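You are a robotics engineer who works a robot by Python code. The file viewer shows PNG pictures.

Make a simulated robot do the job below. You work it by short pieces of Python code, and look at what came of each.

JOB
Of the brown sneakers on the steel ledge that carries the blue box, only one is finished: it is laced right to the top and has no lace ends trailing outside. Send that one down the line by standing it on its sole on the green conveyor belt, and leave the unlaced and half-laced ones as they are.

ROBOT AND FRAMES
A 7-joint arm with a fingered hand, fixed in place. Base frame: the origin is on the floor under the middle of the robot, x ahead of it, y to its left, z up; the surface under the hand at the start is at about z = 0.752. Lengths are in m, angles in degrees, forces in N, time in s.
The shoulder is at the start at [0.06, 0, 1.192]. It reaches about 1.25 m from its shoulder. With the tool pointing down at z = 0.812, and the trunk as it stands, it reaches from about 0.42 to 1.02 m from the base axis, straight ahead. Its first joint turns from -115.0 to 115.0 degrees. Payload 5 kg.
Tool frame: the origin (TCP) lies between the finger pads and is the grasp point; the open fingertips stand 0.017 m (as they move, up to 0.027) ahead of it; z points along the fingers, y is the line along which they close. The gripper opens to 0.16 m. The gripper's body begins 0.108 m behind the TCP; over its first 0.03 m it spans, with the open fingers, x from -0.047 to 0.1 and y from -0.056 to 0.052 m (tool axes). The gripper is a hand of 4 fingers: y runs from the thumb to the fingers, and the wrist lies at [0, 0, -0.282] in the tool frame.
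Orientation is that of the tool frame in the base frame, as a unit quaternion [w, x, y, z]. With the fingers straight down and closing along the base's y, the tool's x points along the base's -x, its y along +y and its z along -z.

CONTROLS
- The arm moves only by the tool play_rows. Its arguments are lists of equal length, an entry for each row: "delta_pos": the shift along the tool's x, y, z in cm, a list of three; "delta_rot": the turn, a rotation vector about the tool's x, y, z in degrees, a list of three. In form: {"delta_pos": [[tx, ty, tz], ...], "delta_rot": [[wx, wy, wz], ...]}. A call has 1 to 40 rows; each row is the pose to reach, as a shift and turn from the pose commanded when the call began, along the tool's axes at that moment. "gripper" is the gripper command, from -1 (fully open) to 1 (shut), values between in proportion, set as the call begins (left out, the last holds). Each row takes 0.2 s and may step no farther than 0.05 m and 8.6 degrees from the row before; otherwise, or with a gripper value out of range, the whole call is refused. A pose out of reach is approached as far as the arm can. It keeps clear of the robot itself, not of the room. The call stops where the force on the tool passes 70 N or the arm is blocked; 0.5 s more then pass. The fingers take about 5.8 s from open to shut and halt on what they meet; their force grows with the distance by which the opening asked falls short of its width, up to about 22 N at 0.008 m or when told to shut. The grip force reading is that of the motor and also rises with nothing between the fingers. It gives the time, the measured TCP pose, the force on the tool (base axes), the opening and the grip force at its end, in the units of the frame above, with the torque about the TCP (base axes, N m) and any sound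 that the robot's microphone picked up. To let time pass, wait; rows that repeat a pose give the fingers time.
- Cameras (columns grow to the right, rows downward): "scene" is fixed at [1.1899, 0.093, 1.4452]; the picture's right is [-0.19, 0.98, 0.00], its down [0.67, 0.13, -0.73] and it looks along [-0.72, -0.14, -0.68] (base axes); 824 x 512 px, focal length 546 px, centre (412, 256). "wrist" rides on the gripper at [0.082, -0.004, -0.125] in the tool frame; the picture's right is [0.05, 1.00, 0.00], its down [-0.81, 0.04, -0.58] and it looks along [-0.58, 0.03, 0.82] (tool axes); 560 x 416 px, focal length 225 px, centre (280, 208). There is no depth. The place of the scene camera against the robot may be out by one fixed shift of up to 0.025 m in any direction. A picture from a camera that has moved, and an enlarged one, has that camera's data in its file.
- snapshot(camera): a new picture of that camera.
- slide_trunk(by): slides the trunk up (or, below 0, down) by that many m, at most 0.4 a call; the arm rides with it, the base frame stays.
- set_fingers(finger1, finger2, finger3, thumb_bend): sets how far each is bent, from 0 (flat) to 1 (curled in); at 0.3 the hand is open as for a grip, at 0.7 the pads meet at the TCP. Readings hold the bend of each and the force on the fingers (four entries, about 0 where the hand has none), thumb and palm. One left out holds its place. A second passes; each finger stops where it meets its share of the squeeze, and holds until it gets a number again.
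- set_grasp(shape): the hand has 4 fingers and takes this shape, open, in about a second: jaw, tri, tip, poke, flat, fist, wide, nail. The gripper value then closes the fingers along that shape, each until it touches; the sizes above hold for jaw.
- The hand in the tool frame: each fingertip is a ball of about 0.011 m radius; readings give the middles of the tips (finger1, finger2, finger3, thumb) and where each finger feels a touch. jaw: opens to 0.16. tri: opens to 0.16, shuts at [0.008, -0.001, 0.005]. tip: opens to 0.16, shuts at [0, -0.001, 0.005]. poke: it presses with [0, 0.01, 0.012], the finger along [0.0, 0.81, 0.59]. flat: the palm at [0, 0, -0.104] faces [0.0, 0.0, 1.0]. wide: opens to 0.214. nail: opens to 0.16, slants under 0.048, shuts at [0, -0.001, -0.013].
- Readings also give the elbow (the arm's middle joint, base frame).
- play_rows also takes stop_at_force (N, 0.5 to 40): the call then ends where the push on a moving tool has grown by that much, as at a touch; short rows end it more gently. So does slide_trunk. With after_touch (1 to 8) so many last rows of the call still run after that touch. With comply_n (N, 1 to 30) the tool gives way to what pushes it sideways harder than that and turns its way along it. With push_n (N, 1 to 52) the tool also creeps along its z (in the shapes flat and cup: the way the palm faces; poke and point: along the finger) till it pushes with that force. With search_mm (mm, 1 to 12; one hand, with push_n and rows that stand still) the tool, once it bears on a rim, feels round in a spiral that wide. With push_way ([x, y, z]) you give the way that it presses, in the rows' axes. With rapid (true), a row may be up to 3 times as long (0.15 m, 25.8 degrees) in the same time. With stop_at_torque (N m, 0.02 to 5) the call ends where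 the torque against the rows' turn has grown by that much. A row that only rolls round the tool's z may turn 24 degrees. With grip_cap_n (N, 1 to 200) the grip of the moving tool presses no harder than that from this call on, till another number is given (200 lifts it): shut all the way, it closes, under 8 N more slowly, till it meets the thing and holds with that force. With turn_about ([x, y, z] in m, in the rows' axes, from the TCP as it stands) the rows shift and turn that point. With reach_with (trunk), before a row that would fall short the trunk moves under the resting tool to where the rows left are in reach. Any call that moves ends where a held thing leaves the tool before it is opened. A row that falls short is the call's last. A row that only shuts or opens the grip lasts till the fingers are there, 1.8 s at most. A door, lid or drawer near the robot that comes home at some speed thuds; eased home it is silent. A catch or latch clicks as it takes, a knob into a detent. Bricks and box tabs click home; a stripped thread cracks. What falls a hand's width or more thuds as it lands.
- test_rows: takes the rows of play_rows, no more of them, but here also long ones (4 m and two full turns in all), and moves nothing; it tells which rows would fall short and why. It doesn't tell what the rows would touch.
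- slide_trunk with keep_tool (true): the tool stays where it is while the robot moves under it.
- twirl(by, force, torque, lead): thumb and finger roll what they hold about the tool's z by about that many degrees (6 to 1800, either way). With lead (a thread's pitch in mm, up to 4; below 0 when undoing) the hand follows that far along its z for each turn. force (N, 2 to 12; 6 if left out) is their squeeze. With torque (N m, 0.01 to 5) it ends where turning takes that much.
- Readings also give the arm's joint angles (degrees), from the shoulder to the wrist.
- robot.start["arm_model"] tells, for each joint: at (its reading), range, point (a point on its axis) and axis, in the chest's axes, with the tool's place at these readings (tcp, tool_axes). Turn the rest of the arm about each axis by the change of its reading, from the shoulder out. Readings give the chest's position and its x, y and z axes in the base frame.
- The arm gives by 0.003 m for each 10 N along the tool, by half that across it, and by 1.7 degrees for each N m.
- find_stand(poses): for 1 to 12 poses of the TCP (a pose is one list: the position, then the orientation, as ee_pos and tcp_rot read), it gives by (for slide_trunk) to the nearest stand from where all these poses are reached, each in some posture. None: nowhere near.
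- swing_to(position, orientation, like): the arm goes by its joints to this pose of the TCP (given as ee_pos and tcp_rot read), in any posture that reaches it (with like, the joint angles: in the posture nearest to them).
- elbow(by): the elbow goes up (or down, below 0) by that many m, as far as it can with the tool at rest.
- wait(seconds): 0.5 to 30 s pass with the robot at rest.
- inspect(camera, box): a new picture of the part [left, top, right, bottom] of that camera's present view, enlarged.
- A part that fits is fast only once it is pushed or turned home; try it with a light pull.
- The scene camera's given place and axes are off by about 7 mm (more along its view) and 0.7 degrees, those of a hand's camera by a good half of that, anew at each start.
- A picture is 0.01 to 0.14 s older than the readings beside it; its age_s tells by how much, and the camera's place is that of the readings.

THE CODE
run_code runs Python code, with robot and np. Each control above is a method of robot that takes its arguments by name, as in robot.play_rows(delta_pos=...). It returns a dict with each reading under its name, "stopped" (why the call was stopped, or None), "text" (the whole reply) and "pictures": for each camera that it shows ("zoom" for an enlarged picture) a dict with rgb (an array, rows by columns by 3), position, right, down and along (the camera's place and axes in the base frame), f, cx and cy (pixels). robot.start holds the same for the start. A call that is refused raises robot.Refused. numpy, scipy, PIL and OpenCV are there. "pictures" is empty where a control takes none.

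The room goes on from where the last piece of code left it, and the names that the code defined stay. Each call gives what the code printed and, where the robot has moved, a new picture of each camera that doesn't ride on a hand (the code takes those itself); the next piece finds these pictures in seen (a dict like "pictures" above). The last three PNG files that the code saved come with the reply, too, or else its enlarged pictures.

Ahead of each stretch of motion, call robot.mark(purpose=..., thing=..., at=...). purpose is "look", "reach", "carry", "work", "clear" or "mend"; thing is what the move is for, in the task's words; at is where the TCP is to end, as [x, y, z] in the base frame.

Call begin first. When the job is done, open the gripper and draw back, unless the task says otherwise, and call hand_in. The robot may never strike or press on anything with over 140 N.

Request:
begin()

```text
The code runs in /workdir/runs/start0.
time_s: 0.0
ee_pos: [0.7374, 0.0078, 1.0512]
tcp_rot: [0.0, -0.001, 1.0, -0.001]
force: [0.6, 0.2, 1.2]
moment: [0.02, -0.04, -0.03]
gripper_width: 0.1599
finger_force: 0.0
shape: jaw
bend: [0.3, 0.3, 0.3, 0.3]
finger forces: [0.0, 0.1, 0.0, 0.1, 0.0, 0.1]
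fingertips: [[0.03, 0.0892, 0.0072], [0.0002, 0.0904, 0.0066], [-0.0297, 0.0902, 0.0064], [0.0009, -0.0913, 0.0037]]
joint angles: [18.4, 33.6, 25.9, 98.8, -18.0, 51.8, -74.9]
elbow: [0.357, -0.0799, 1.586]
trunk travel left (down, up): [-0.547, 0.443]
chest position: [0.0005, -0.0, 1.1914]
chest axes: [[1.0, 0.0004, -0.0001], [-0.0004, 1.0, 0.0], [0.0001, 0.0, 1.0]]
at 0 s; pictures: scene
```

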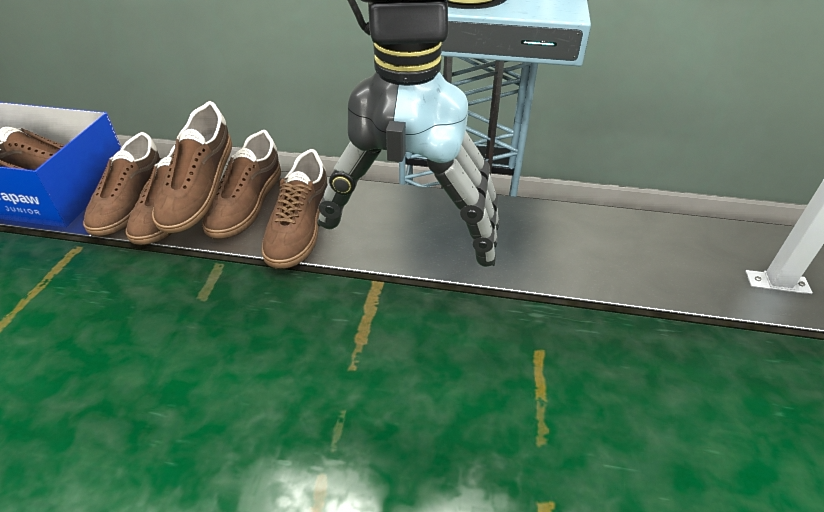

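```python
from PIL import Image
print(robot.start.keys())
print(robot.start['arm_model'])
for k,v in robot.start['pictures'].items():
    print(k,{a:b for a,b in v.items() if a!='rgb'})
z=robot.inspect(camera='scene',box=[230,130,370,280])
Image.fromarray(z['pictures']['zoom']['rgb']).save('z1.png')
print({a:b for a,b in z['pictures']['zoom'].items() if a!='rgb'}, z['pictures']['zoom']['rgb'].shape)
z2=robot.inspect(camera='scene',box=[0,80,300,270])
Image.fromarray(z2['pictures']['zoom']['rgb']).save('z2.png')
w=robot.snapshot(camera='wrist')
Image.fromarray(w['pictures']['wrist']['rgb']).save('w0.png')
print({a:b for a,b in w['pictures']['wrist'].items() if a!='rgb'})
```

```text
dict_keys(['stopped', 'text', 'time_s', 'ee_pos', 'tcp_rot', 'force', 'moment', 'gripper_width', 'finger_force', 'shape', 'bend', 'finger forces', 'fingertips', 'joint angles', 'elbow', 'trunk travel left (down, up)', 'chest position', 'chest axes', 'pictures', 'arm_model'])
{'at': [18.38, 33.6, 25.95, 98.75, -18.05, 51.77, -74.95], 'range': [[-112.0, 112.0], [-18.0, 155.0], [-147.0, 147.0], [2.0, 147.0], [-164.0, 164.0], [-115.0, 115.0], [-172.0, 172.0]], 'point': [[0.0599, 0.0, -0.0999], [0.0599, 0.0, 0.0001], [0.1385, -0.0262, 0.1248], [0.3587, -0.0794, 0.3944], [0.4986, -0.0557, 0.3355], [0.7364, 0.0081, 0.1417], [0.7365, 0.008, 0.0717]], 'axis': [[0.0001, 0.0, -1.0], [0.3153, 0.949, 0.0001], [0.5251, -0.1745, 0.833], [-0.0624, 0.9682, 0.2422], [0.759, 0.2036, -0.6185], [-0.2601, 0.9656, -0.0014], [0.0008, -0.0012, -1.0]], 'slides': [False, False, False, False, False, False, False], 'tcp': [0.7366, 0.0078, -0.14], 'tool_axes': [[-1.0, -0.0005, -0.0008], [-0.0005, 1.0, -0.0012], [0.0008, -0.0012, -1.0]]}
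scene {'position': array([1.1899, 0.093 , 1.4452]), 'right': array([-0.1889,  0.982 ,  0.    ]), 'down': array([ 0.6691,  0.1287, -0.732 ]), 'along': array([-0.7188, -0.1382, -0.6813]), 'f': 546.1, 'cx': 412.0, 'cy': 256.0, 'age_s': 0.079}
wrist {'position': array([0.6554, 0.0054, 1.1767]), 'right': array([-5.190e-02,  9.986e-01, -9.000e-04]), 'down': array([0.8152, 0.0429, 0.5776]), 'along': array([ 0.5769,  0.0293, -0.8163]), 'f': 225.2, 'cx': 280.0, 'cy': 208.0, 'age_s': 0.032}
{'position': array([1.1899, 0.093 , 1.4452]), 'right': array([-0.1889,  0.982 ,  0.    ]), 'down': array([ 0.6691,  0.1287, -0.732 ]), 'along': array([-0.7188, -0.1382, -0.6813]), 'f': 1864.0, 'cx': 794.3, 'cy': 430.1, 'age_s': 0.079} (512, 824, 3)
{'position': array([0.6554, 0.0054, 1.1767]), 'right': array([-5.190e-02,  9.986e-01, -9.000e-04]), 'down': array([0.8152, 0.0429, 0.5776]), 'along': array([ 0.5769,  0.0293, -0.8163]), 'f': 225.2, 'cx': 280.0, 'cy': 208.0, 'age_s': 0.032}
at 0 s; pictures: z1.png, z2.png, w0.png
```

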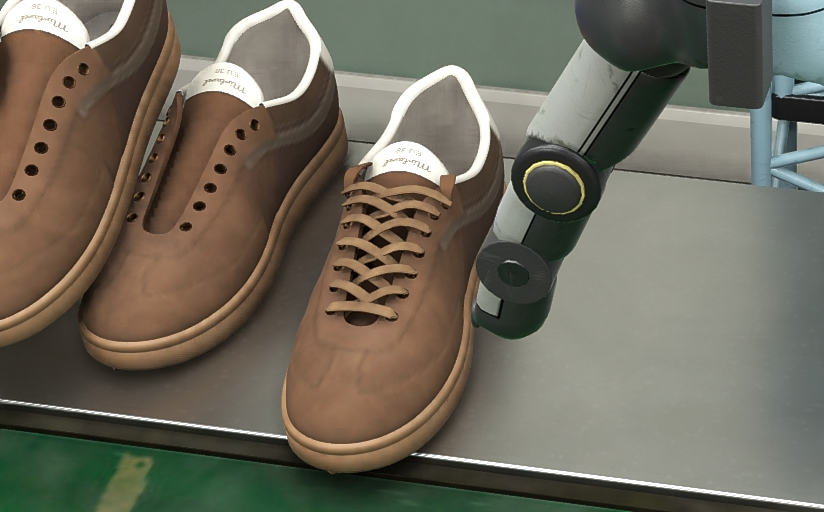

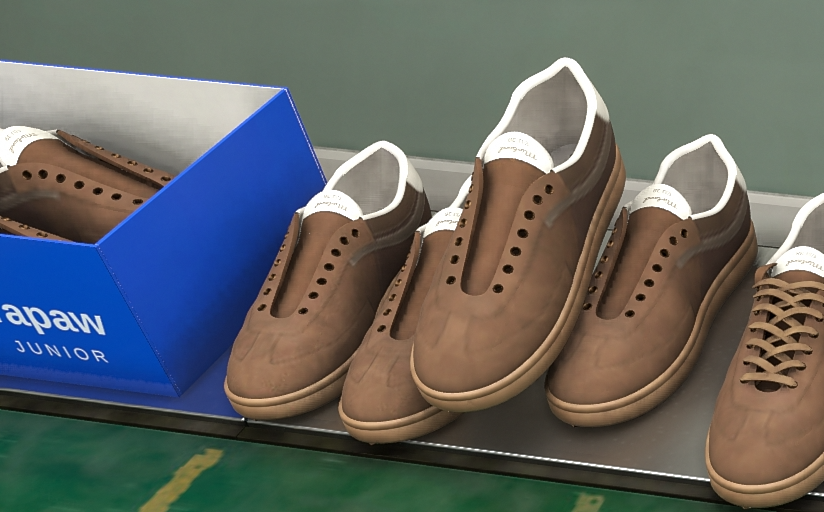

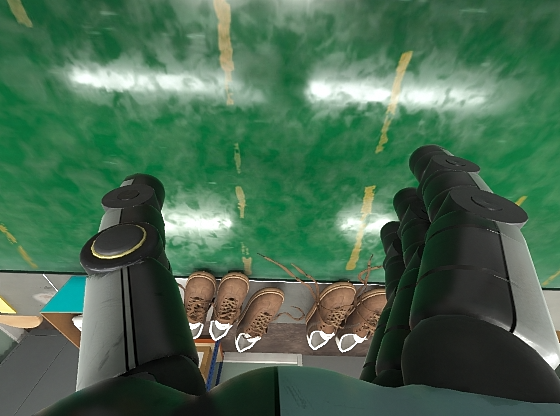

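```python
z=robot.inspect(camera='scene',box=[250,140,350,225])
Image.fromarray(z['pictures']['zoom']['rgb']).save('z1.png')
Z1=z['pictures']['zoom']
print({a:b for a,b in Z1.items() if a!='rgb'})
z=robot.inspect(camera='scene',box=[240,200,350,285])
Image.fromarray(z['pictures']['zoom']['rgb']).save('z2.png')
Z2=z['pictures']['zoom']
print({a:b for a,b in Z2.items() if a!='rgb'})
z=robot.inspect(camera='wrist',box=[0,230,420,416])
Image.fromarray(z['pictures']['zoom']['rgb']).save('z3.png')
```

```text
{'position': array([1.1899, 0.093 , 1.4452]), 'right': array([-0.1889,  0.982 ,  0.    ]), 'down': array([ 0.6691,  0.1287, -0.732 ]), 'along': array([-0.7188, -0.1382, -0.6813]), 'f': 3289.5, 'cx': 1086.6, 'cy': 698.7, 'age_s': 0.079}
{'position': array([1.1899, 0.093 , 1.4452]), 'right': array([-0.1889,  0.982 ,  0.    ]), 'down': array([ 0.6691,  0.1287, -0.732 ]), 'along': array([-0.7188, -0.1382, -0.6813]), 'f': 3289.5, 'cx': 1116.8, 'cy': 337.3, 'age_s': 0.079}
at 0 s; pictures: z1.png, z2.png, z3.png
```

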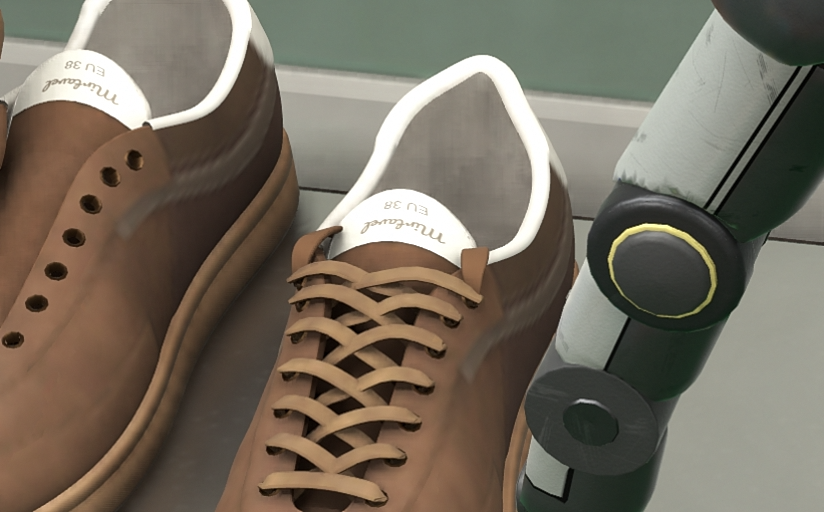

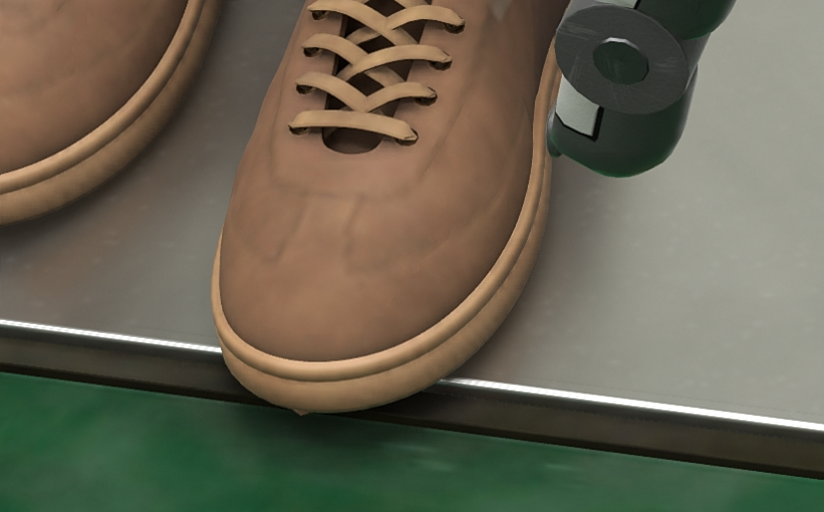

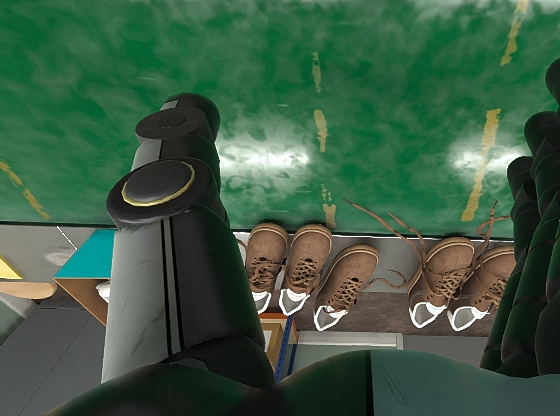

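```python
S=robot.start['pictures']['scene']
def ray(c,u,v):
    d=np.array(c['along'])+np.array(c['right'])*(u-c['cx'])/c['f']+np.array(c['down'])*(v-c['cy'])/c['f']
    return np.array(c['position']),d/np.linalg.norm(d)
def atz(c,u,v,z):
    p,d=ray(c,u,v); return p+d*(z-p[2])/d[2]
def proj(c,P):
    q=np.array(P)-c['position']; a=q@c['along']
    return np.array([c['cx']+c['f']*(q@c['right'])/a, c['cy']+c['f']*(q@c['down'])/a])
np.set_printoptions(precision=4,suppress=True)
print('belt edge',atz(Z2,0,371,.752),atz(Z2,824,479,.752),atz(S,824,339,.752),atz(S,0,231,.752))
for z in (.752,.76,.77,.78):
    print(z,'ledge front',atz(Z2,0,323,z),atz(Z2,824,428,z),'back',atz(S,520,196,z),atz(S,800,227,z))
for z in (.77,.78,.79,.8):
    print(z,'toe',atz(Z2,303,412,z),atz(Z2,305,378,z), 'L',atz(Z2,213,290,z),'R',atz(Z2,545,200,z))
for z in (.83,.85,.86,.87,.88):
    print(z,'heeltop',atz(Z1,483,60,z),'tongue',atz(Z1,402,190,z),'eyeL',atz(Z1,296,282,z),'eyeR',atz(Z1,474,300,z))
for z in (.81,.82,.83,.84):
    print(z,'low eye',atz(Z1,266,490,z),atz(Z1,380,500,z))
from scipy.spatial.transform import Rotation as R
def Rq(q): return R.from_quat([q[1],q[2],q[3],q[0]])
st=robot.start
for t in st['fingertips']:
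    P=np.array(st['ee_pos'])+Rq(st['tcp_rot']).apply(t); print(P,proj(S,P))
z=robot.inspect(camera='scene',box=[300,130,540,280])
Z3=z['pictures']['zoom']
from PIL import ImageDraw
im=Image.fromarray(Z3['rgb']);d=ImageDraw.Draw(im)
for t in st['fingertips']:
    P=np.array(st['ee_pos'])+Rq(st['tcp_rot']).apply(t); u,v=proj(Z3,P); r=.011*Z3['f']/((P-Z3['position'])@Z3['along']); d.ellipse([u-r,v-r,u+r,v+r],outline='red')
im.save('z1.png')
```

```text
belt edge [ 0.5379 -0.3803  0.752 ] [ 0.5353 -0.121   0.752 ] [0.5255 0.6372 0.752 ] [ 0.5404 -0.854   0.752 ]
0.752 ledge front [ 0.5177 -0.3897  0.752 ] [ 0.5144 -0.1264  0.752 ] back [0.2327 0.1413 0.752 ] [0.2311 0.6893 0.752 ]
0.76 ledge front [ 0.5255 -0.3841  0.76  ] [ 0.5222 -0.1239  0.76  ] back [0.2438 0.1407 0.76  ] [0.2422 0.6825 0.76  ]
0.77 ledge front [ 0.5352 -0.3771  0.77  ] [ 0.532  -0.1207  0.77  ] back [0.2576 0.14   0.77  ] [0.256  0.6739 0.77  ]
0.78 ledge front [ 0.5449 -0.3702  0.78  ] [ 0.5417 -0.1176  0.78  ] back [0.2714 0.1393 0.78  ] [0.2699 0.6653 0.78  ]
0.77 toe [ 0.5544 -0.2729  0.77  ] [ 0.5406 -0.2776  0.77  ] L [ 0.5089 -0.3196  0.77  ] R [ 0.4492 -0.2331  0.77  ]
0.78 toe [ 0.5638 -0.2675  0.78  ] [ 0.5502 -0.2721  0.78  ] L [ 0.519  -0.3135  0.78  ] R [ 0.4602 -0.2282  0.78  ]
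0.79 toe [ 0.5732 -0.2621  0.79  ] [ 0.5598 -0.2667  0.79  ] L [ 0.5291 -0.3073  0.79  ] R [ 0.4711 -0.2234  0.79  ]
0.8 toe [ 0.5826 -0.2566  0.8   ] [ 0.5694 -0.2612  0.8   ] L [ 0.5392 -0.3012  0.8   ] R [ 0.4821 -0.2186  0.8   ]
0.83 heeltop [ 0.2611 -0.2988  0.83  ] tongue [ 0.342  -0.2995  0.83  ] eyeL [ 0.3974 -0.3152  0.83  ] eyeR [ 0.396  -0.2565  0.83  ]
0.85 heeltop [ 0.2913 -0.2861  0.85  ] tongue [ 0.3696 -0.2868  0.85  ] eyeL [ 0.4232 -0.3019  0.85  ] eyeR [ 0.4218 -0.2452  0.85  ]
0.86 heeltop [ 0.3064 -0.2797  0.86  ] tongue [ 0.3834 -0.2804  0.86  ] eyeL [ 0.4361 -0.2953  0.86  ] eyeR [ 0.4347 -0.2395  0.86  ]
0.87 heeltop [ 0.3215 -0.2733  0.87  ] tongue [ 0.3972 -0.274   0.87  ] eyeL [ 0.449  -0.2886  0.87  ] eyeR [ 0.4476 -0.2338  0.87  ]
0.88 heeltop [ 0.3366 -0.267   0.88  ] tongue [ 0.4109 -0.2676  0.88  ] eyeL [ 0.4618 -0.282   0.88  ] eyeR [ 0.4605 -0.2281  0.88  ]
0.81 low eye [ 0.4754 -0.2985  0.81  ] [ 0.4734 -0.2629  0.81  ]
0.82 low eye [ 0.4866 -0.2924  0.82  ] [ 0.4847 -0.2573  0.82  ]
0.83 low eye [ 0.4979 -0.2862  0.83  ] [ 0.4959 -0.2517  0.83  ]
0.84 low eye [ 0.5091 -0.2801  0.84  ] [ 0.5072 -0.246   0.84  ]
[0.7072 0.0969 1.0438] [495.7234 230.763 ]
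[0.737  0.0982 1.0444] [494.7937 247.7943]
[0.7669 0.098  1.0446] [492.4157 266.2899]
[ 0.7367 -0.0835  1.0477] [334.8604 225.2372]
at 0 s; pictures: z1.png
```

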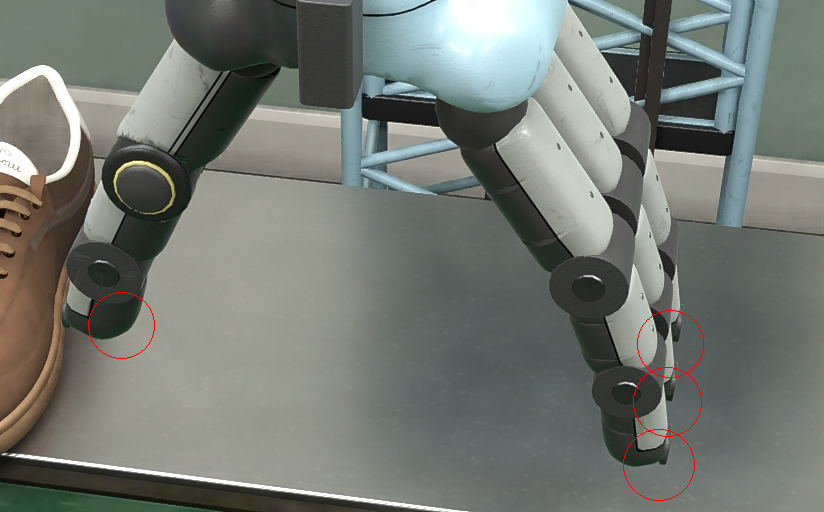

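```python
last=robot.start
Rdown=R.from_matrix(np.array([[-1,0,0],[0,1,0],[0,0,-1]]).T)
def pose(r=None):
    r=r or last
    return np.array(r['ee_pos']),Rq(r['tcp_rot'])
def rows_for(Ps,Rs,p0=None,r0=None):
    if p0 is None: p0,r0=pose()
    dp=[(r0.inv().apply(np.array(P)-p0)*100).tolist() for P in Ps]
    dr=[np.degrees((r0.inv()*Q).as_rotvec()).tolist() for Q in Rs]
    return dict(delta_pos=dp,delta_rot=dr)
def ease(n):
    t=np.arange(1,n+1)/n
    return 0.5-0.5*np.cos(np.pi*t)
def line(P,Q,n,p0=None,r0=None):
    if p0 is None: p0,r0=pose()
    s=ease(n); rv=(r0.inv()*Q).as_rotvec()
    return [p0+(np.array(P)-p0)*a for a in s],[r0*R.from_rotvec(rv*a) for a in s]
t=robot.test_rows(**rows_for([[0.41,-0.262,1.02],[0.41,-0.262,0.80],[0.41,-0.262,0.92],[0.78,-0.2,0.79]],[Rdown]*4))
print(t['text'])
```

```text
every row is in reach
fingertips at the last pose, as now bent (base frame): [[0.749, -0.11, 0.783], [0.779, -0.11, 0.783], [0.809, -0.11, 0.783], [0.779, -0.292, 0.786]]
at 0 s; pictures: scene
```

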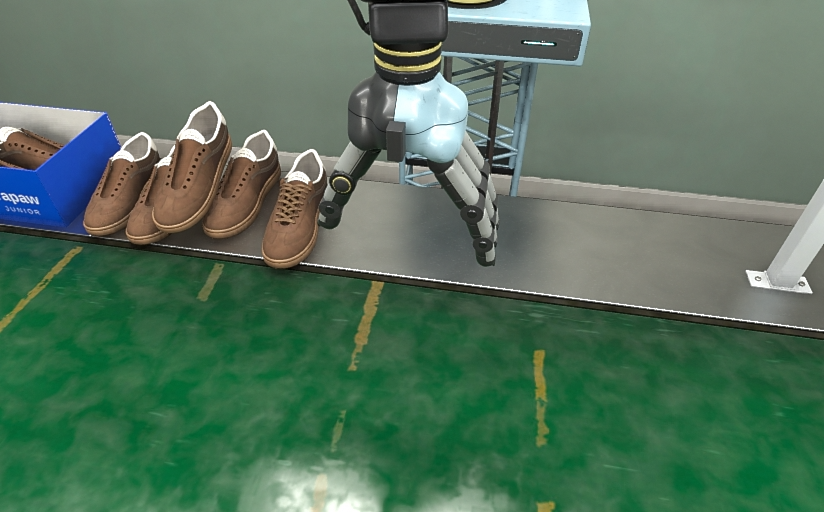

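```python
robot.mark(purpose='reach',thing='the fully laced brown sneaker',at=[0.41,-0.262,0.81])
Ps,Rs=line([0.405,-0.26,0.97],Rdown,15)
last=robot.play_rows(**rows_for(Ps,Rs),gripper=-0.7)
print(last['text'])
W1=robot.snapshot(camera='wrist')['pictures']['wrist']
Image.fromarray(W1['rgb']).resize((1120,832),Image.LANCZOS).save('w1.png')
print({a:b for a,b in W1.items() if a!='rgb'})
```

```text
time_s: 3.5
ee_pos: [0.4029, -0.2587, 0.97]
tcp_rot: [0.001, -0.001, 1.0, 0.0]
force: [0.3, 0.1, 0.4]
moment: [0.0, -0.01, 0.0]
gripper_width: 0.1328
finger_force: 0.0
shape: jaw
bend: [0.36, 0.36, 0.36, 0.37]
finger forces: [0.1, 0.0, 0.1, 0.1, 0.0, 0.1]
fingertips: [[0.03, 0.0776, 0.0061], [-0.0006, 0.0783, 0.0064], [-0.0305, 0.0782, 0.0066], [0.0007, -0.081, 0.0037]]
joint angles: [57.1, 19.5, 22.1, 137.0, -16.8, 25.7, -110.9]
elbow: [0.1837, -0.1649, 1.648]
joints allow a turn about the tool's z of: [360.0, -110.0]
trunk travel left (down, up): [-0.547, 0.443]
chest position: [0.0005, -0.0001, 1.1914]
chest axes: [[1.0, 0.0, -0.0001], [0.0, 1.0, 0.0001], [0.0001, -0.0001, 1.0]]
{'position': array([ 0.3209, -0.2627,  1.0943]), 'right': array([-0.0539,  0.9985, -0.0018]), 'down': array([0.814 , 0.045 , 0.5791]), 'along': array([ 0.5783,  0.0297, -0.8152]), 'f': 225.2, 'cx': 280.0, 'cy': 208.0, 'age_s': 0.049}
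at 4 s; pictures: scene, w1.png
```

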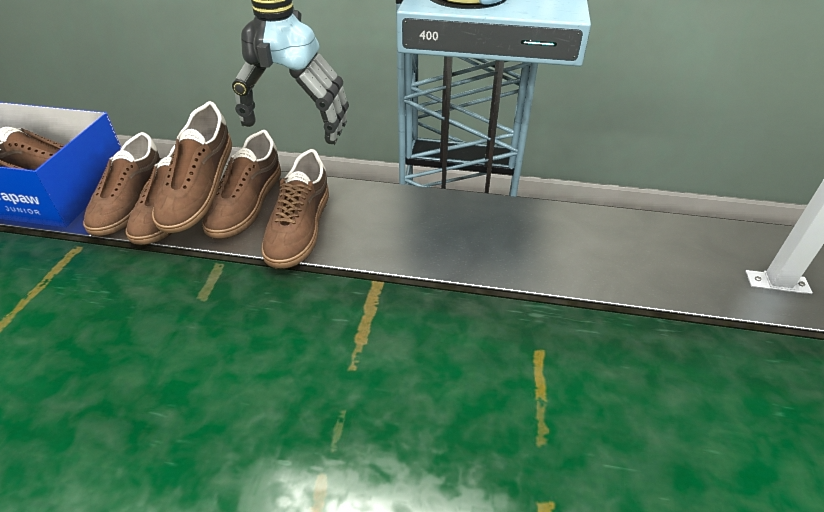

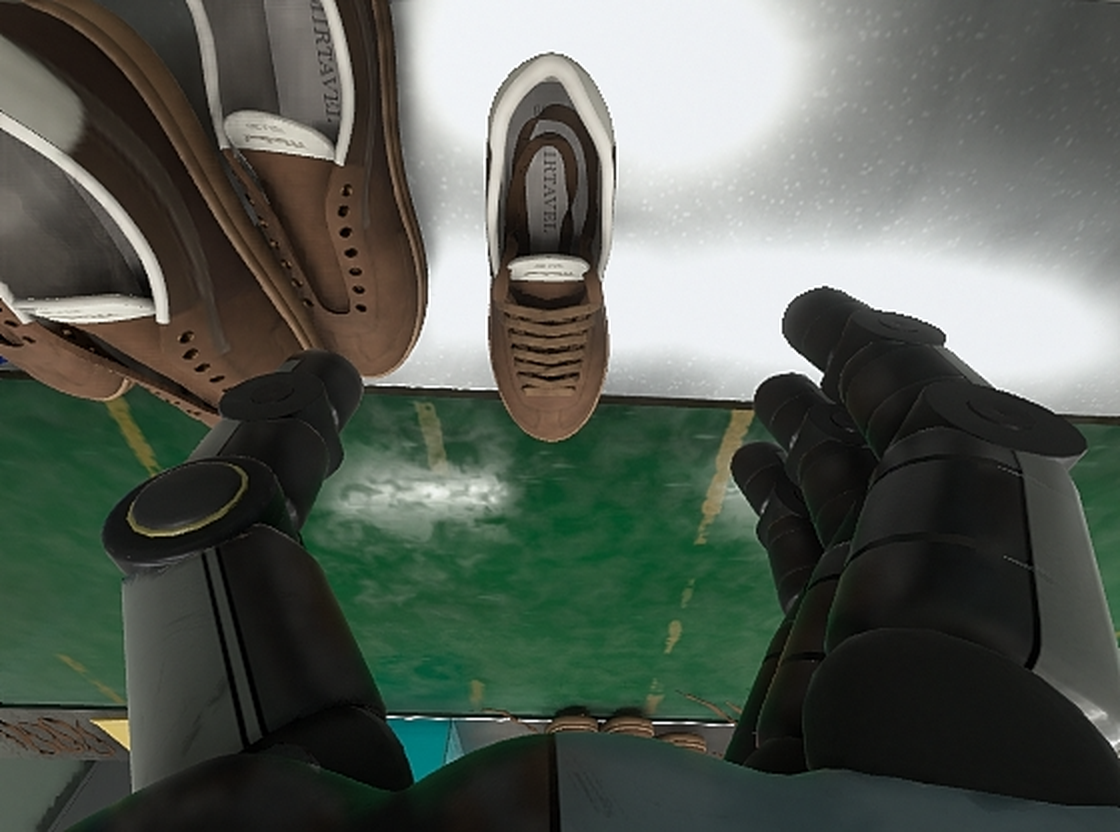

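```python
WZ=robot.inspect(camera='wrist',box=[170,15,380,230])['pictures']['zoom']
print(WZ['rgb'].shape,{a:b for a,b in WZ.items() if a!='rgb'})
Image.fromarray(WZ['rgb']).resize((1120,832),Image.LANCZOS).save('z1.png')
SZ=robot.inspect(camera='scene',box=[220,135,370,275])['pictures']['zoom']
Image.fromarray(SZ['rgb']).save('z2.png')
Z4=robot.inspect(camera='scene',box=[215,60,365,155])['pictures']['zoom']
im=Image.fromarray(Z4['rgb']);d=ImageDraw.Draw(im)
for t in last['fingertips']:
    P=np.array(last['ee_pos'])+Rq(last['tcp_rot']).apply(t); u,v=proj(Z4,P); r=.011*Z4['f']/((P-Z4['position'])@Z4['along']); d.ellipse([u-r,v-r,u+r,v+r],outline='red'); print(u,v,r, proj(W1,P)*2)
im.save('z3.png')
```

```text
(416, 560, 3) {'position': array([ 0.3209, -0.2627,  1.0943]), 'right': array([-0.0539,  0.9985, -0.0018]), 'down': array([0.814 , 0.045 , 0.5791]), 'along': array([ 0.5783,  0.0297, -0.8152]), 'f': 435.8, 'cx': 289.7, 'cy': 373.4, 'age_s': 0.049}
714.8254369096406 347.1202465590127 33.96468264802655 [815.9589 319.7006]
690.5652178454404 395.98289727981694 34.76476370201835 [784.1398 402.0147]
663.2582180763006 445.4893348850567 35.582093554145516 [757.4571 466.1712]
215.8975597362072 338.94850516475105 34.002144398276776 [315.2958 381.9589]
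at 4 s; pictures: z1.png, z2.png, z3.png
```

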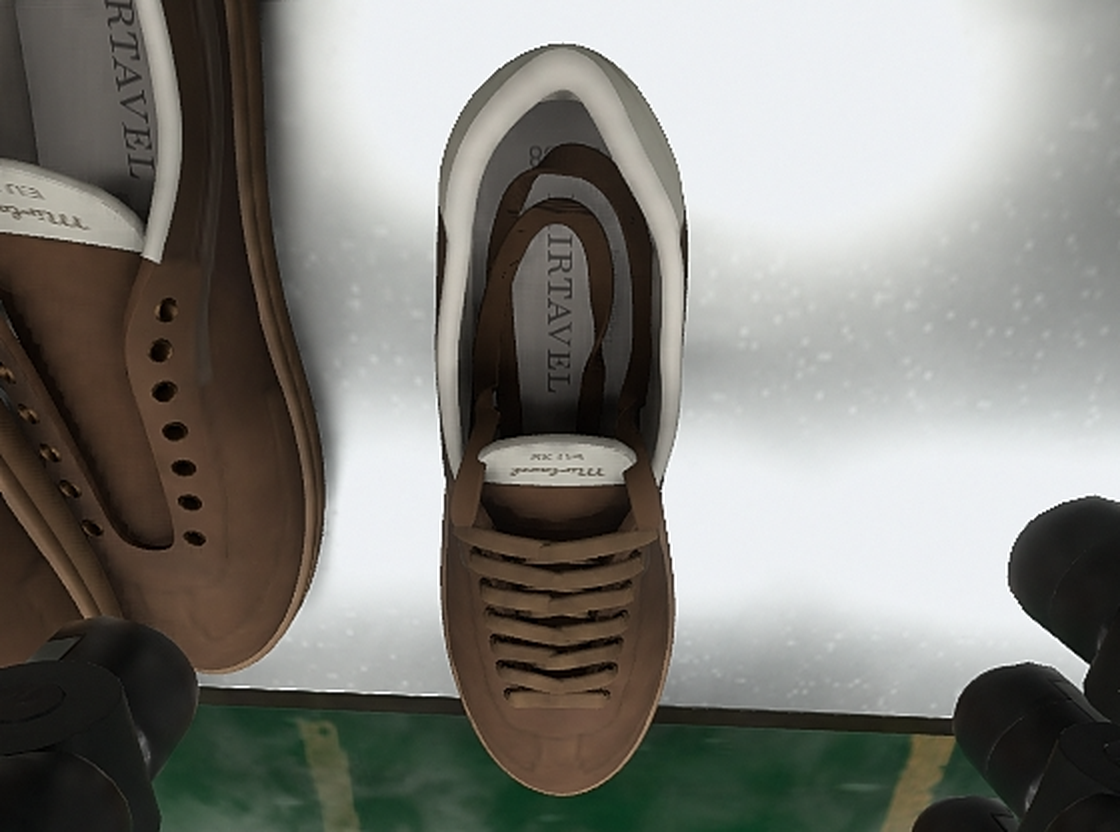

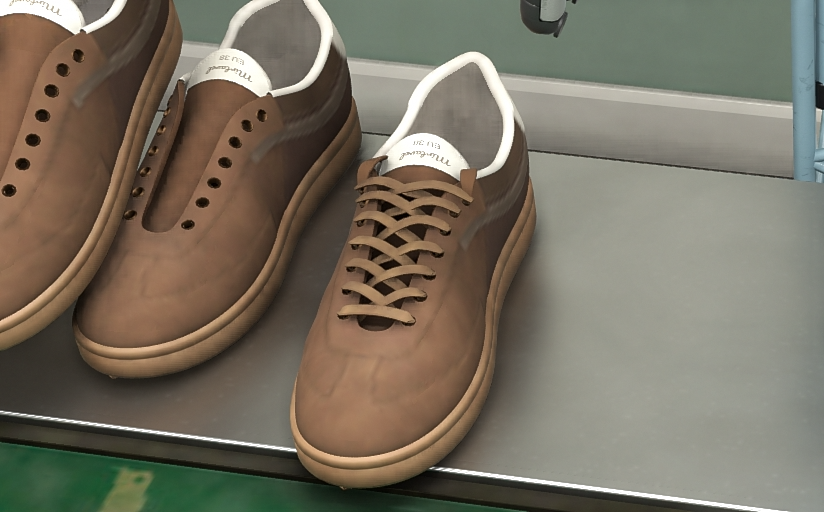

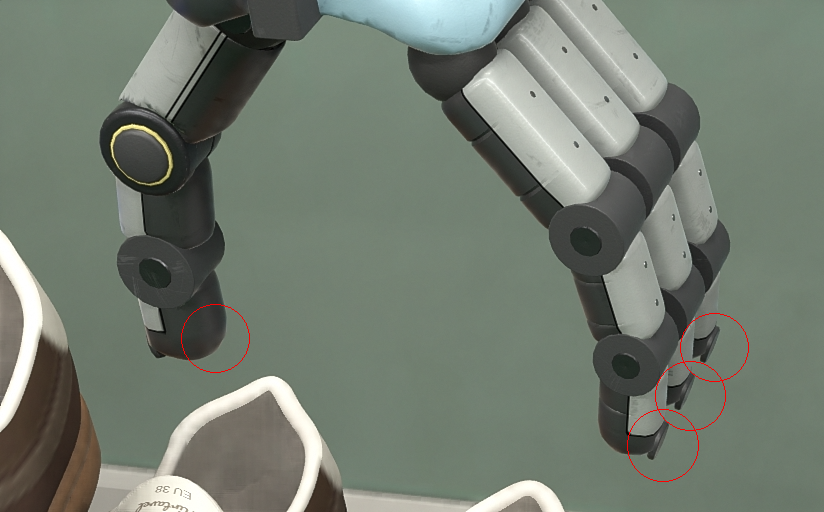

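```python
# fit scene camera shift from the fingertips
obs=[(Z3,(103,305),st,3),(Z3,(636,432),st,2),(Z4,(191,326),last,3),(Z4,(634,420),last,2)]
A=np.zeros((3,3));b=np.zeros(3)
for c,uv,r,i in obs:
    P=np.array(r['ee_pos'])+Rq(r['tcp_rot']).apply(r['fingertips'][i])
    p,d=ray(c,*uv);M=np.eye(3)-np.outer(d,d);A+=M;b+=M@(P-p)
sh=np.linalg.solve(A+0.05*np.eye(3),b);print('shift',sh)
def fx(c):
    c=dict(c);c['position']=c['position']+sh;return c
def tri(*obs):
    A=np.zeros((3,3));b=np.zeros(3);L=[]
    for c,u,v in obs:
        p,d=ray(c,u,v);M=np.eye(3)-np.outer(d,d);A+=M;b+=M@p;L.append((p,M))
    X=np.linalg.solve(A,b);return X,[round(float(np.linalg.norm(M@(X-p))),4) for p,M in L]
SZc=fx(SZ)
for n,s,w in [('heel top',(474,56),(565,65)),('tongue top',(422,133),(558,440)),('low eye L',(341,316),(508,695)),('low eye R',(412,322),(607,694)),('top eye R',(469,201),(652,537)),('top eye L',(359,189),(462,533)),('toe',(345,464),(560,794)),
              ('nb eye top',(262,116),(166,310)),('nb eye low',(188,225),(195,538)),('nb collar',(271,93),(152,260))]:
    print(n,*tri((SZc,*s),(WZ,w[0]/2,w[1]/2)))
for z in (.752,.76,.765,.77,.78):
    print(z,'ledge front',atz(SZc,200,438,z),atz(WZ,400/2,694/2,z),'belt edge',atz(SZc,200,468,z),atz(WZ,400/2,711/2,z))
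for z in (.79,):
    print('nb edge',[atz(WZ,u/2,v/2,z) for u,v in [(262,20),(265,150),(280,290),(310,400),(325,480),(310,590)]])
    print('L',[atz(WZ,u/2,v/2,z) for u,v in [(438,230),(437,350),(443,480),(440,590),(455,690)]])
    print('R',[atz(WZ,u/2,v/2,z) for u,v in [(688,230),(686,350),(668,490),(676,600),(660,700)]])
print('collar',[atz(WZ,u/2,v/2,.84) for u,v in [(440,350),(684,350),(448,230),(682,240)]])
print('stacked sole edge',[atz(W1,u/2,v/2,.86) for u,v in [(130,30),(190,130),(240,230),(310,335)]])
print('far belt edge',atz(W1,450/2,715/2,.752))
```

```text
shift [ 0.0049  0.0088 -0.0042]
heel top [ 0.3108 -0.2687  0.8553] [0.002, 0.002]
tongue top [ 0.3902 -0.2683  0.8579] [0.0033, 0.0033]
low eye L [ 0.4948 -0.2813  0.8185] [0.0009, 0.0009]
low eye R [ 0.4924 -0.245   0.8186] [0.0014, 0.0014]
top eye R [ 0.4214 -0.2369  0.8417] [0.0012, 0.0012]
top eye L [ 0.4231 -0.2946  0.8422] [0.0014, 0.0014]
toe [ 0.5647 -0.2587  0.7878] [0.0001, 0.0001]
nb eye top [ 0.3665 -0.3717  0.8393] [0.0013, 0.0013]
nb eye low [ 0.4393 -0.3862  0.8181] [0.0013, 0.0013]
nb collar [ 0.3541 -0.3702  0.846 ] [0.0015, 0.0015]
0.752 ledge front [ 0.5259 -0.3576  0.752 ] [ 0.5384 -0.3346  0.752 ] belt edge [ 0.5466 -0.3484  0.752 ] [ 0.5478 -0.3352  0.752 ]
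0.76 ledge front [ 0.5337 -0.3523  0.76  ] [ 0.5333 -0.3329  0.76  ] belt edge [ 0.5541 -0.3431  0.76  ] [ 0.5425 -0.3335  0.76  ]
0.765 ledge front [ 0.5385 -0.3489  0.765 ] [ 0.5302 -0.3319  0.765 ] belt edge [ 0.5588 -0.3399  0.765 ] [ 0.5392 -0.3325  0.765 ]
0.77 ledge front [ 0.5434 -0.3456  0.77  ] [ 0.527  -0.3308  0.77  ] belt edge [ 0.5635 -0.3366  0.77  ] [ 0.5359 -0.3314  0.77  ]
0.78 ledge front [ 0.5531 -0.3389  0.78  ] [ 0.5206 -0.3287  0.78  ] belt edge [ 0.5729 -0.3301  0.78  ] [ 0.5293 -0.3293  0.78  ]
nb edge [array([ 0.3019, -0.3498,  0.79  ]), array([ 0.331 , -0.3535,  0.79  ]), array([ 0.3672, -0.3544,  0.79  ]), array([ 0.3998, -0.3491,  0.79  ]), array([ 0.4267, -0.3472,  0.79  ]), array([ 0.4694, -0.3578,  0.79  ])]
L [array([ 0.3483, -0.3045,  0.79  ]), array([ 0.382 , -0.3061,  0.79  ]), array([ 0.4244, -0.3057,  0.79  ]), array([ 0.4667, -0.3084,  0.79  ]), array([ 0.5111, -0.304 ,  0.79  ])]
R [array([ 0.3443, -0.2292,  0.79  ]), array([ 0.3776, -0.2257,  0.79  ]), array([ 0.4237, -0.2263,  0.79  ]), array([ 0.466 , -0.2184,  0.79  ]), array([ 0.5113, -0.2197,  0.79  ])]
collar [array([ 0.3719, -0.2982,  0.84  ]), array([ 0.3683, -0.2323,  0.84  ]), array([ 0.3437, -0.2951,  0.84  ]), array([ 0.3427, -0.236 ,  0.84  ])]
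stacked sole edge [array([ 0.3088, -0.4348,  0.86  ]), array([ 0.3419, -0.4251,  0.86  ]), array([ 0.3833, -0.4181,  0.86  ]), array([ 0.4387, -0.3986,  0.86  ])]
far belt edge [ 1.2212 -0.4093  0.752 ]
at 4 s; pictures: none, as the robot has not moved
```

```python
Rg=R.from_euler('z',2,degrees=True)*Rdown
robot.mark(purpose='reach',thing='the fully laced brown sneaker',at=[0.412,-0.263,0.788])
Ps,Rs=line([0.412,-0.263,0.865],Rg,7)
last=robot.play_rows(**rows_for(Ps,Rs),gripper=-0.29)
print(last['text'])
W2=robot.snapshot(camera='wrist')['pictures']['wrist']
im=Image.fromarray(W2['rgb']).resize((1120,832),Image.LANCZOS);d=ImageDraw.Draw(im)
for t in last['fingertips']:
    for dz,col in ((0,'red'),(0.788-0.865,'cyan')):
        P=np.array(last['ee_pos'])+Rq(last['tcp_rot']).apply(t)+[0,0,dz]; u,v=proj(W2,P)*2; r=2*.011*W2['f']/((P-W2['position'])@W2['along']); d.ellipse([u-r,v-r,u+r,v+r],outline=col)
im.save('w2.png')
```

```text
time_s: 5.3
ee_pos: [0.413, -0.2625, 0.8639]
tcp_rot: [-0.001, -0.016, 1.0, -0.001]
force: [0.0, 0.2, 0.3]
moment: [0.02, 0.04, 0.01]
gripper_width: 0.1005
finger_force: 0.0
shape: jaw
bend: [0.45, 0.45, 0.44, 0.45]
finger forces: [0.0, 0.0, 0.0, 0.0, 0.1, 0.0]
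fingertips: [[0.03, 0.0604, 0.0072], [-0.0002, 0.0601, 0.0068], [-0.0297, 0.0619, 0.0067], [0.0007, -0.0632, 0.0042]]
joint angles: [46.0, 33.2, 10.5, 135.8, -27.4, 12.9, -102.3]
elbow: [0.2812, -0.2166, 1.5892]
joints allow a turn about the tool's z of: [360.0, -110.0]
trunk travel left (down, up): [-0.547, 0.443]
chest position: [0.0006, -0.0001, 1.1914]
chest axes: [[1.0, 0.0, -0.0002], [0.0, 1.0, 0.0001], [0.0002, -0.0001, 1.0]]
at 5 s; pictures: scene, w2.png
```

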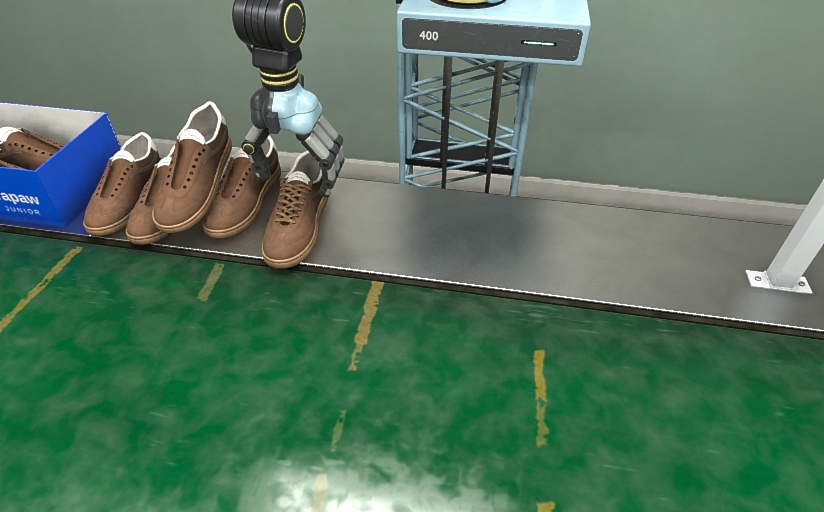

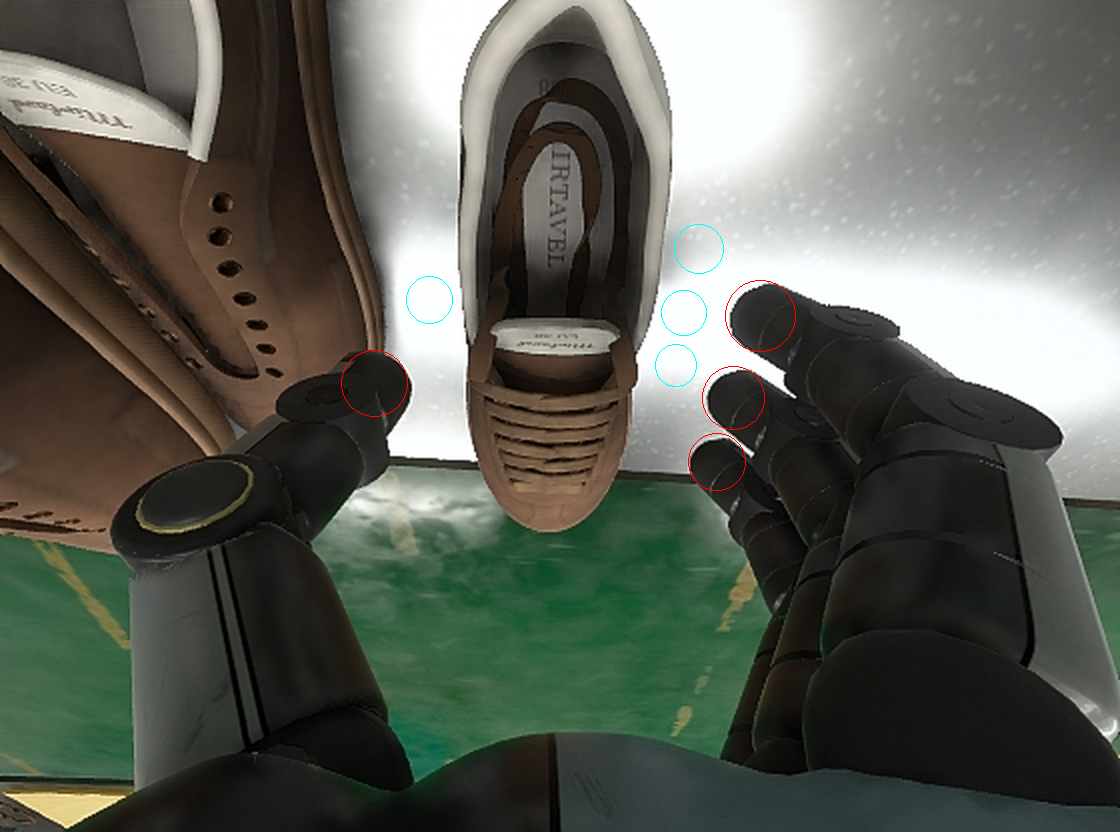

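```python
Ps,Rs=line([0.415,-0.2632,0.789],Rg,7)
last=robot.play_rows(**rows_for(Ps,Rs))
print(last['text'])
if last['stopped'] is None and np.linalg.norm(last['force'])<3 and max(last['finger forces'])<1:
    last=robot.play_rows(delta_pos=[[0,0,0]],delta_rot=[[0,0,0]],gripper=1)
    print(last['text'])
W3=robot.snapshot(camera='wrist')['pictures']['wrist']
Image.fromarray(W3['rgb']).resize((1120,832),Image.LANCZOS).save('w3.png')
Image.fromarray(robot.inspect(camera='scene',box=[220,135,370,275])['pictures']['zoom']['rgb']).save('z2.png')
```

```text
time_s: 7.1
ee_pos: [0.4144, -0.2654, 0.7898]
tcp_rot: [-0.002, -0.016, 1.0, -0.001]
force: [-0.2, 0.2, -0.1]
moment: [0.0, 0.02, -0.01]
gripper_width: 0.1007
finger_force: 0.1
shape: jaw
bend: [0.44, 0.44, 0.44, 0.45]
finger forces: [0.0, 0.0, 0.0, 0.0, 0.0, 0.0]
fingertips: [[0.0305, 0.0621, 0.0065], [-0.0004, 0.0619, 0.0067], [-0.0297, 0.0619, 0.0067], [-0.0002, -0.0657, 0.0037]]
joint angles: [39.3, 42.8, 2.8, 133.6, -30.1, 4.2, -99.0]
elbow: [0.3474, -0.2334, 1.5306]
joints allow a turn about the tool's z of: [360.0, -120.0]
trunk travel left (down, up): [-0.547, 0.443]
chest position: [0.0007, -0.0001, 1.1914]
chest axes: [[1.0, 0.0, -0.0003], [0.0, 1.0, 0.0001], [0.0003, -0.0001, 1.0]]
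time_s: 9.6
ee_pos: [0.4141, -0.2652, 0.7903]
tcp_rot: [0.0, -0.016, 1.0, 0.001]
force: [-0.5, -1.7, 0.0]
mean force: [-0.33, -0.02, 0.02]
moment: [0.08, -0.02, -0.02]
gripper_width: 0.072
finger_force: 22.7
shape: jaw
bend: [0.54, 0.54, 0.51, 0.51]
finger forces: [6.8, 7.7, 6.3, 0.0, 21.3, 0.1]
fingertips: [[0.03, 0.0436, 0.0058], [0.0001, 0.0432, 0.0065], [-0.0301, 0.048, 0.0061], [0.0001, -0.0508, 0.0036]]
touch: [[0.0302, 0.0344, 0.0062], [-0.0006, 0.0369, 0.0101], [-0.0322, 0.0404, 0.0073], [-0.0012, -0.0411, 0.0051]]
joint angles: [39.9, 42.8, 3.3, 133.6, -30.1, 4.3, -99.2]
elbow: [0.3466, -0.237, 1.5288]
joints allow a turn about the tool's z of: [360.0, -120.0]
trunk travel left (down, up): [-0.547, 0.443]
chest position: [0.0004, -0.0003, 1.1914]
chest axes: [[1.0, -0.0001, 0.0], [0.0001, 1.0, 0.0002], [0.0, -0.0002, 1.0]]
at 10 s; pictures: scene, w3.png, z2.png
```

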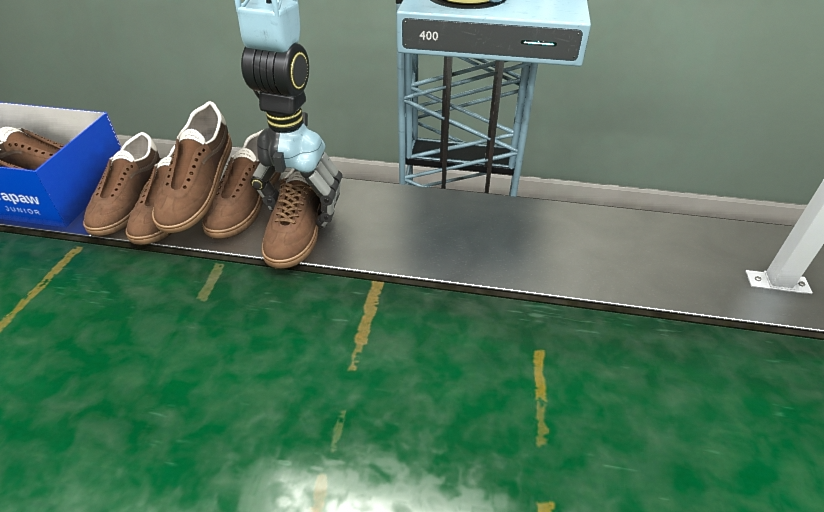

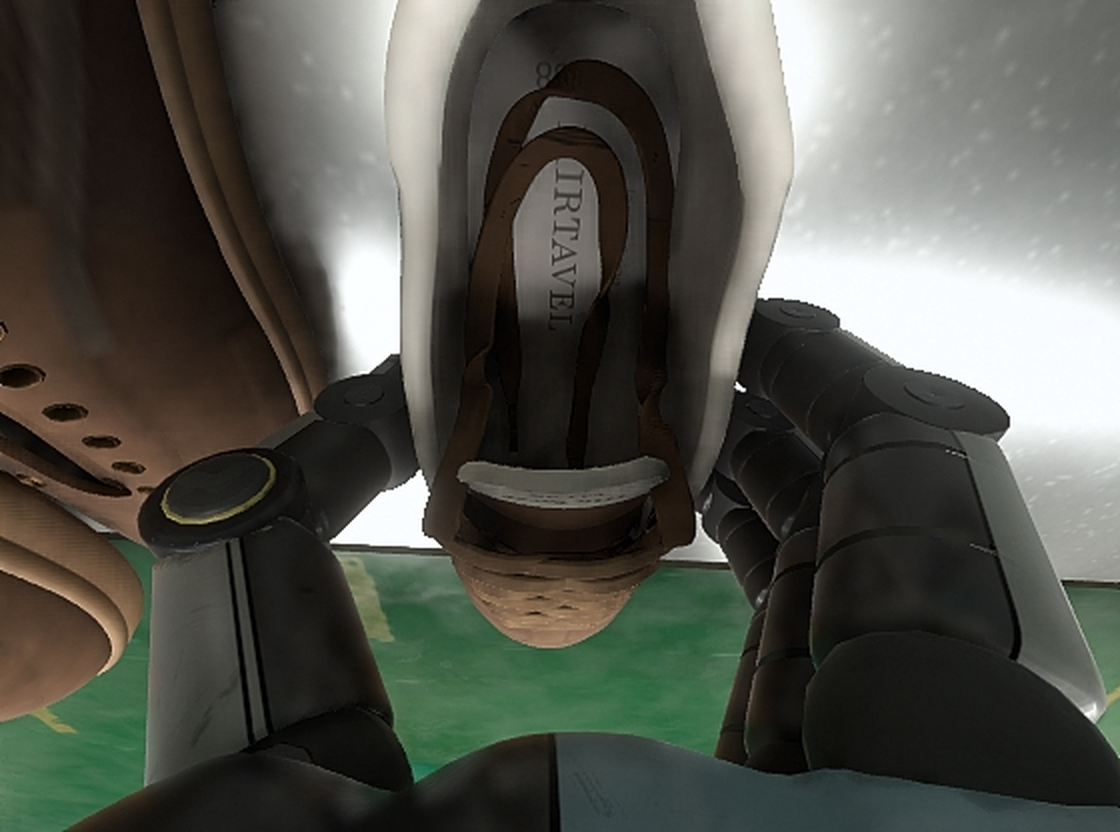

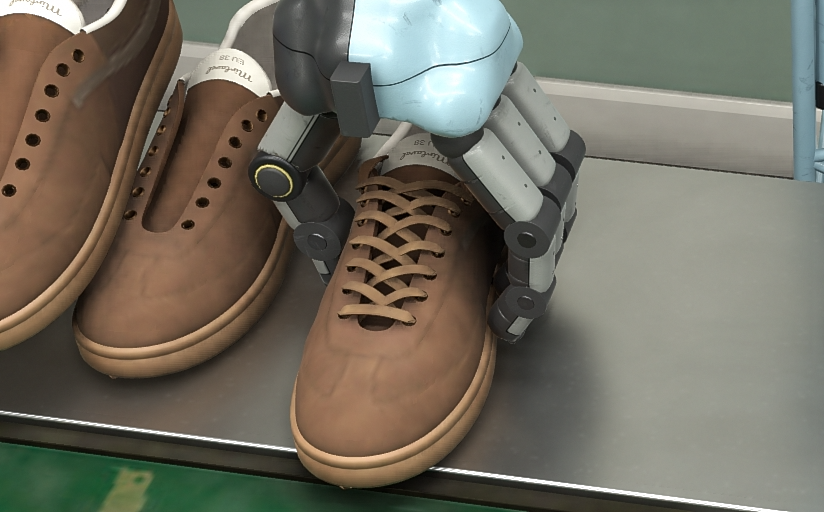

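```python
robot.mark(purpose='carry',thing='the fully laced brown sneaker',at=[0.79,-0.23,0.782])
p0,r0=pose()
C=np.array([p0,p0+[0,0,0.10],p0+[0.0,0.02,0.12],[0.76,-0.23,0.90],[0.79,-0.23,0.87],[0.79,-0.23,0.808]])
from math import comb
def bez(C,t):
    n=len(C)-1; return sum(comb(n,i)*t**i*(1-t)**(n-i)*C[i] for i in range(n+1))
tt=np.linspace(0,1,400);B=np.array([bez(C,t) for t in tt]);L=np.r_[0,np.cumsum(np.linalg.norm(np.diff(B,axis=0),axis=1))]
Ps=[bez(C,np.interp(s*L[-1],L,tt)) for s in ease(20)]
print(np.array(Ps))
last=robot.play_rows(**rows_for(Ps,[r0]*len(Ps)))
print(last['text'])
W4=robot.snapshot(camera='wrist')['pictures']['wrist']
Image.fromarray(W4['rgb']).resize((1120,832),Image.LANCZOS).save('w4.png')
Image.fromarray(robot.inspect(camera='scene',box=[100,230,360,480])['pictures']['zoom']['rgb']).save('z2.png')
```

```text
[[ 0.4141 -0.2652  0.7932]
 [ 0.4141 -0.2651  0.802 ]
 [ 0.4147 -0.2646  0.8163]
 [ 0.4178 -0.2632  0.8355]
 [ 0.429  -0.2602  0.8567]
 [ 0.4517 -0.2561  0.873 ]
 [ 0.4817 -0.252   0.8828]
 [ 0.5157 -0.2482  0.8882]
 [ 0.5518 -0.2448  0.8907]
 [ 0.589  -0.2416  0.8908]
 [ 0.6262 -0.2389  0.889 ]
 [ 0.6623 -0.2364  0.8853]
 [ 0.6964 -0.2344  0.8798]
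 [ 0.7274 -0.2327  0.8723]
 [ 0.754  -0.2314  0.8623]
 [ 0.7743 -0.2305  0.8491]
 [ 0.7858 -0.2301  0.8335]
 [ 0.7894 -0.23    0.8197]
 [ 0.79   -0.23    0.8109]
 [ 0.79   -0.23    0.808 ]]
time_s: 13.9
ee_pos: [0.7903, -0.2263, 0.8069]
tcp_rot: [-0.001, -0.017, 1.0, 0.002]
force: [-0.3, -0.6, -3.8]
moment: [0.03, 0.05, 0.02]
gripper_width: 0.0719
finger_force: 22.3
shape: jaw
bend: [0.54, 0.54, 0.51, 0.51]
finger forces: [7.2, 7.6, 6.5, 0.0, 20.6, 0.0]
fingertips: [[0.0296, 0.0425, 0.0054], [0.0001, 0.0432, 0.0065], [-0.0301, 0.048, 0.0061], [0.0001, -0.0508, 0.0036]]
touch: [[0.0295, 0.0333, 0.0067], [0.0004, 0.0356, 0.0094], [-0.0312, 0.0395, 0.0071], [-0.001, -0.0422, 0.0046]]
joint angles: [27.9, 58.9, 16.4, 83.9, -21.6, 40.6, -94.3]
elbow: [0.4638, -0.1978, 1.4153]
joints allow a turn about the tool's z of: [320.0, -100.0]
trunk travel left (down, up): [-0.547, 0.443]
chest position: [0.0007, -0.0001, 1.1912]
chest axes: [[1.0, 0.0, -0.0003], [0.0, 1.0, 0.0001], [0.0003, -0.0001, 1.0]]
at 14 s; pictures: scene, w4.png, z2.png
```

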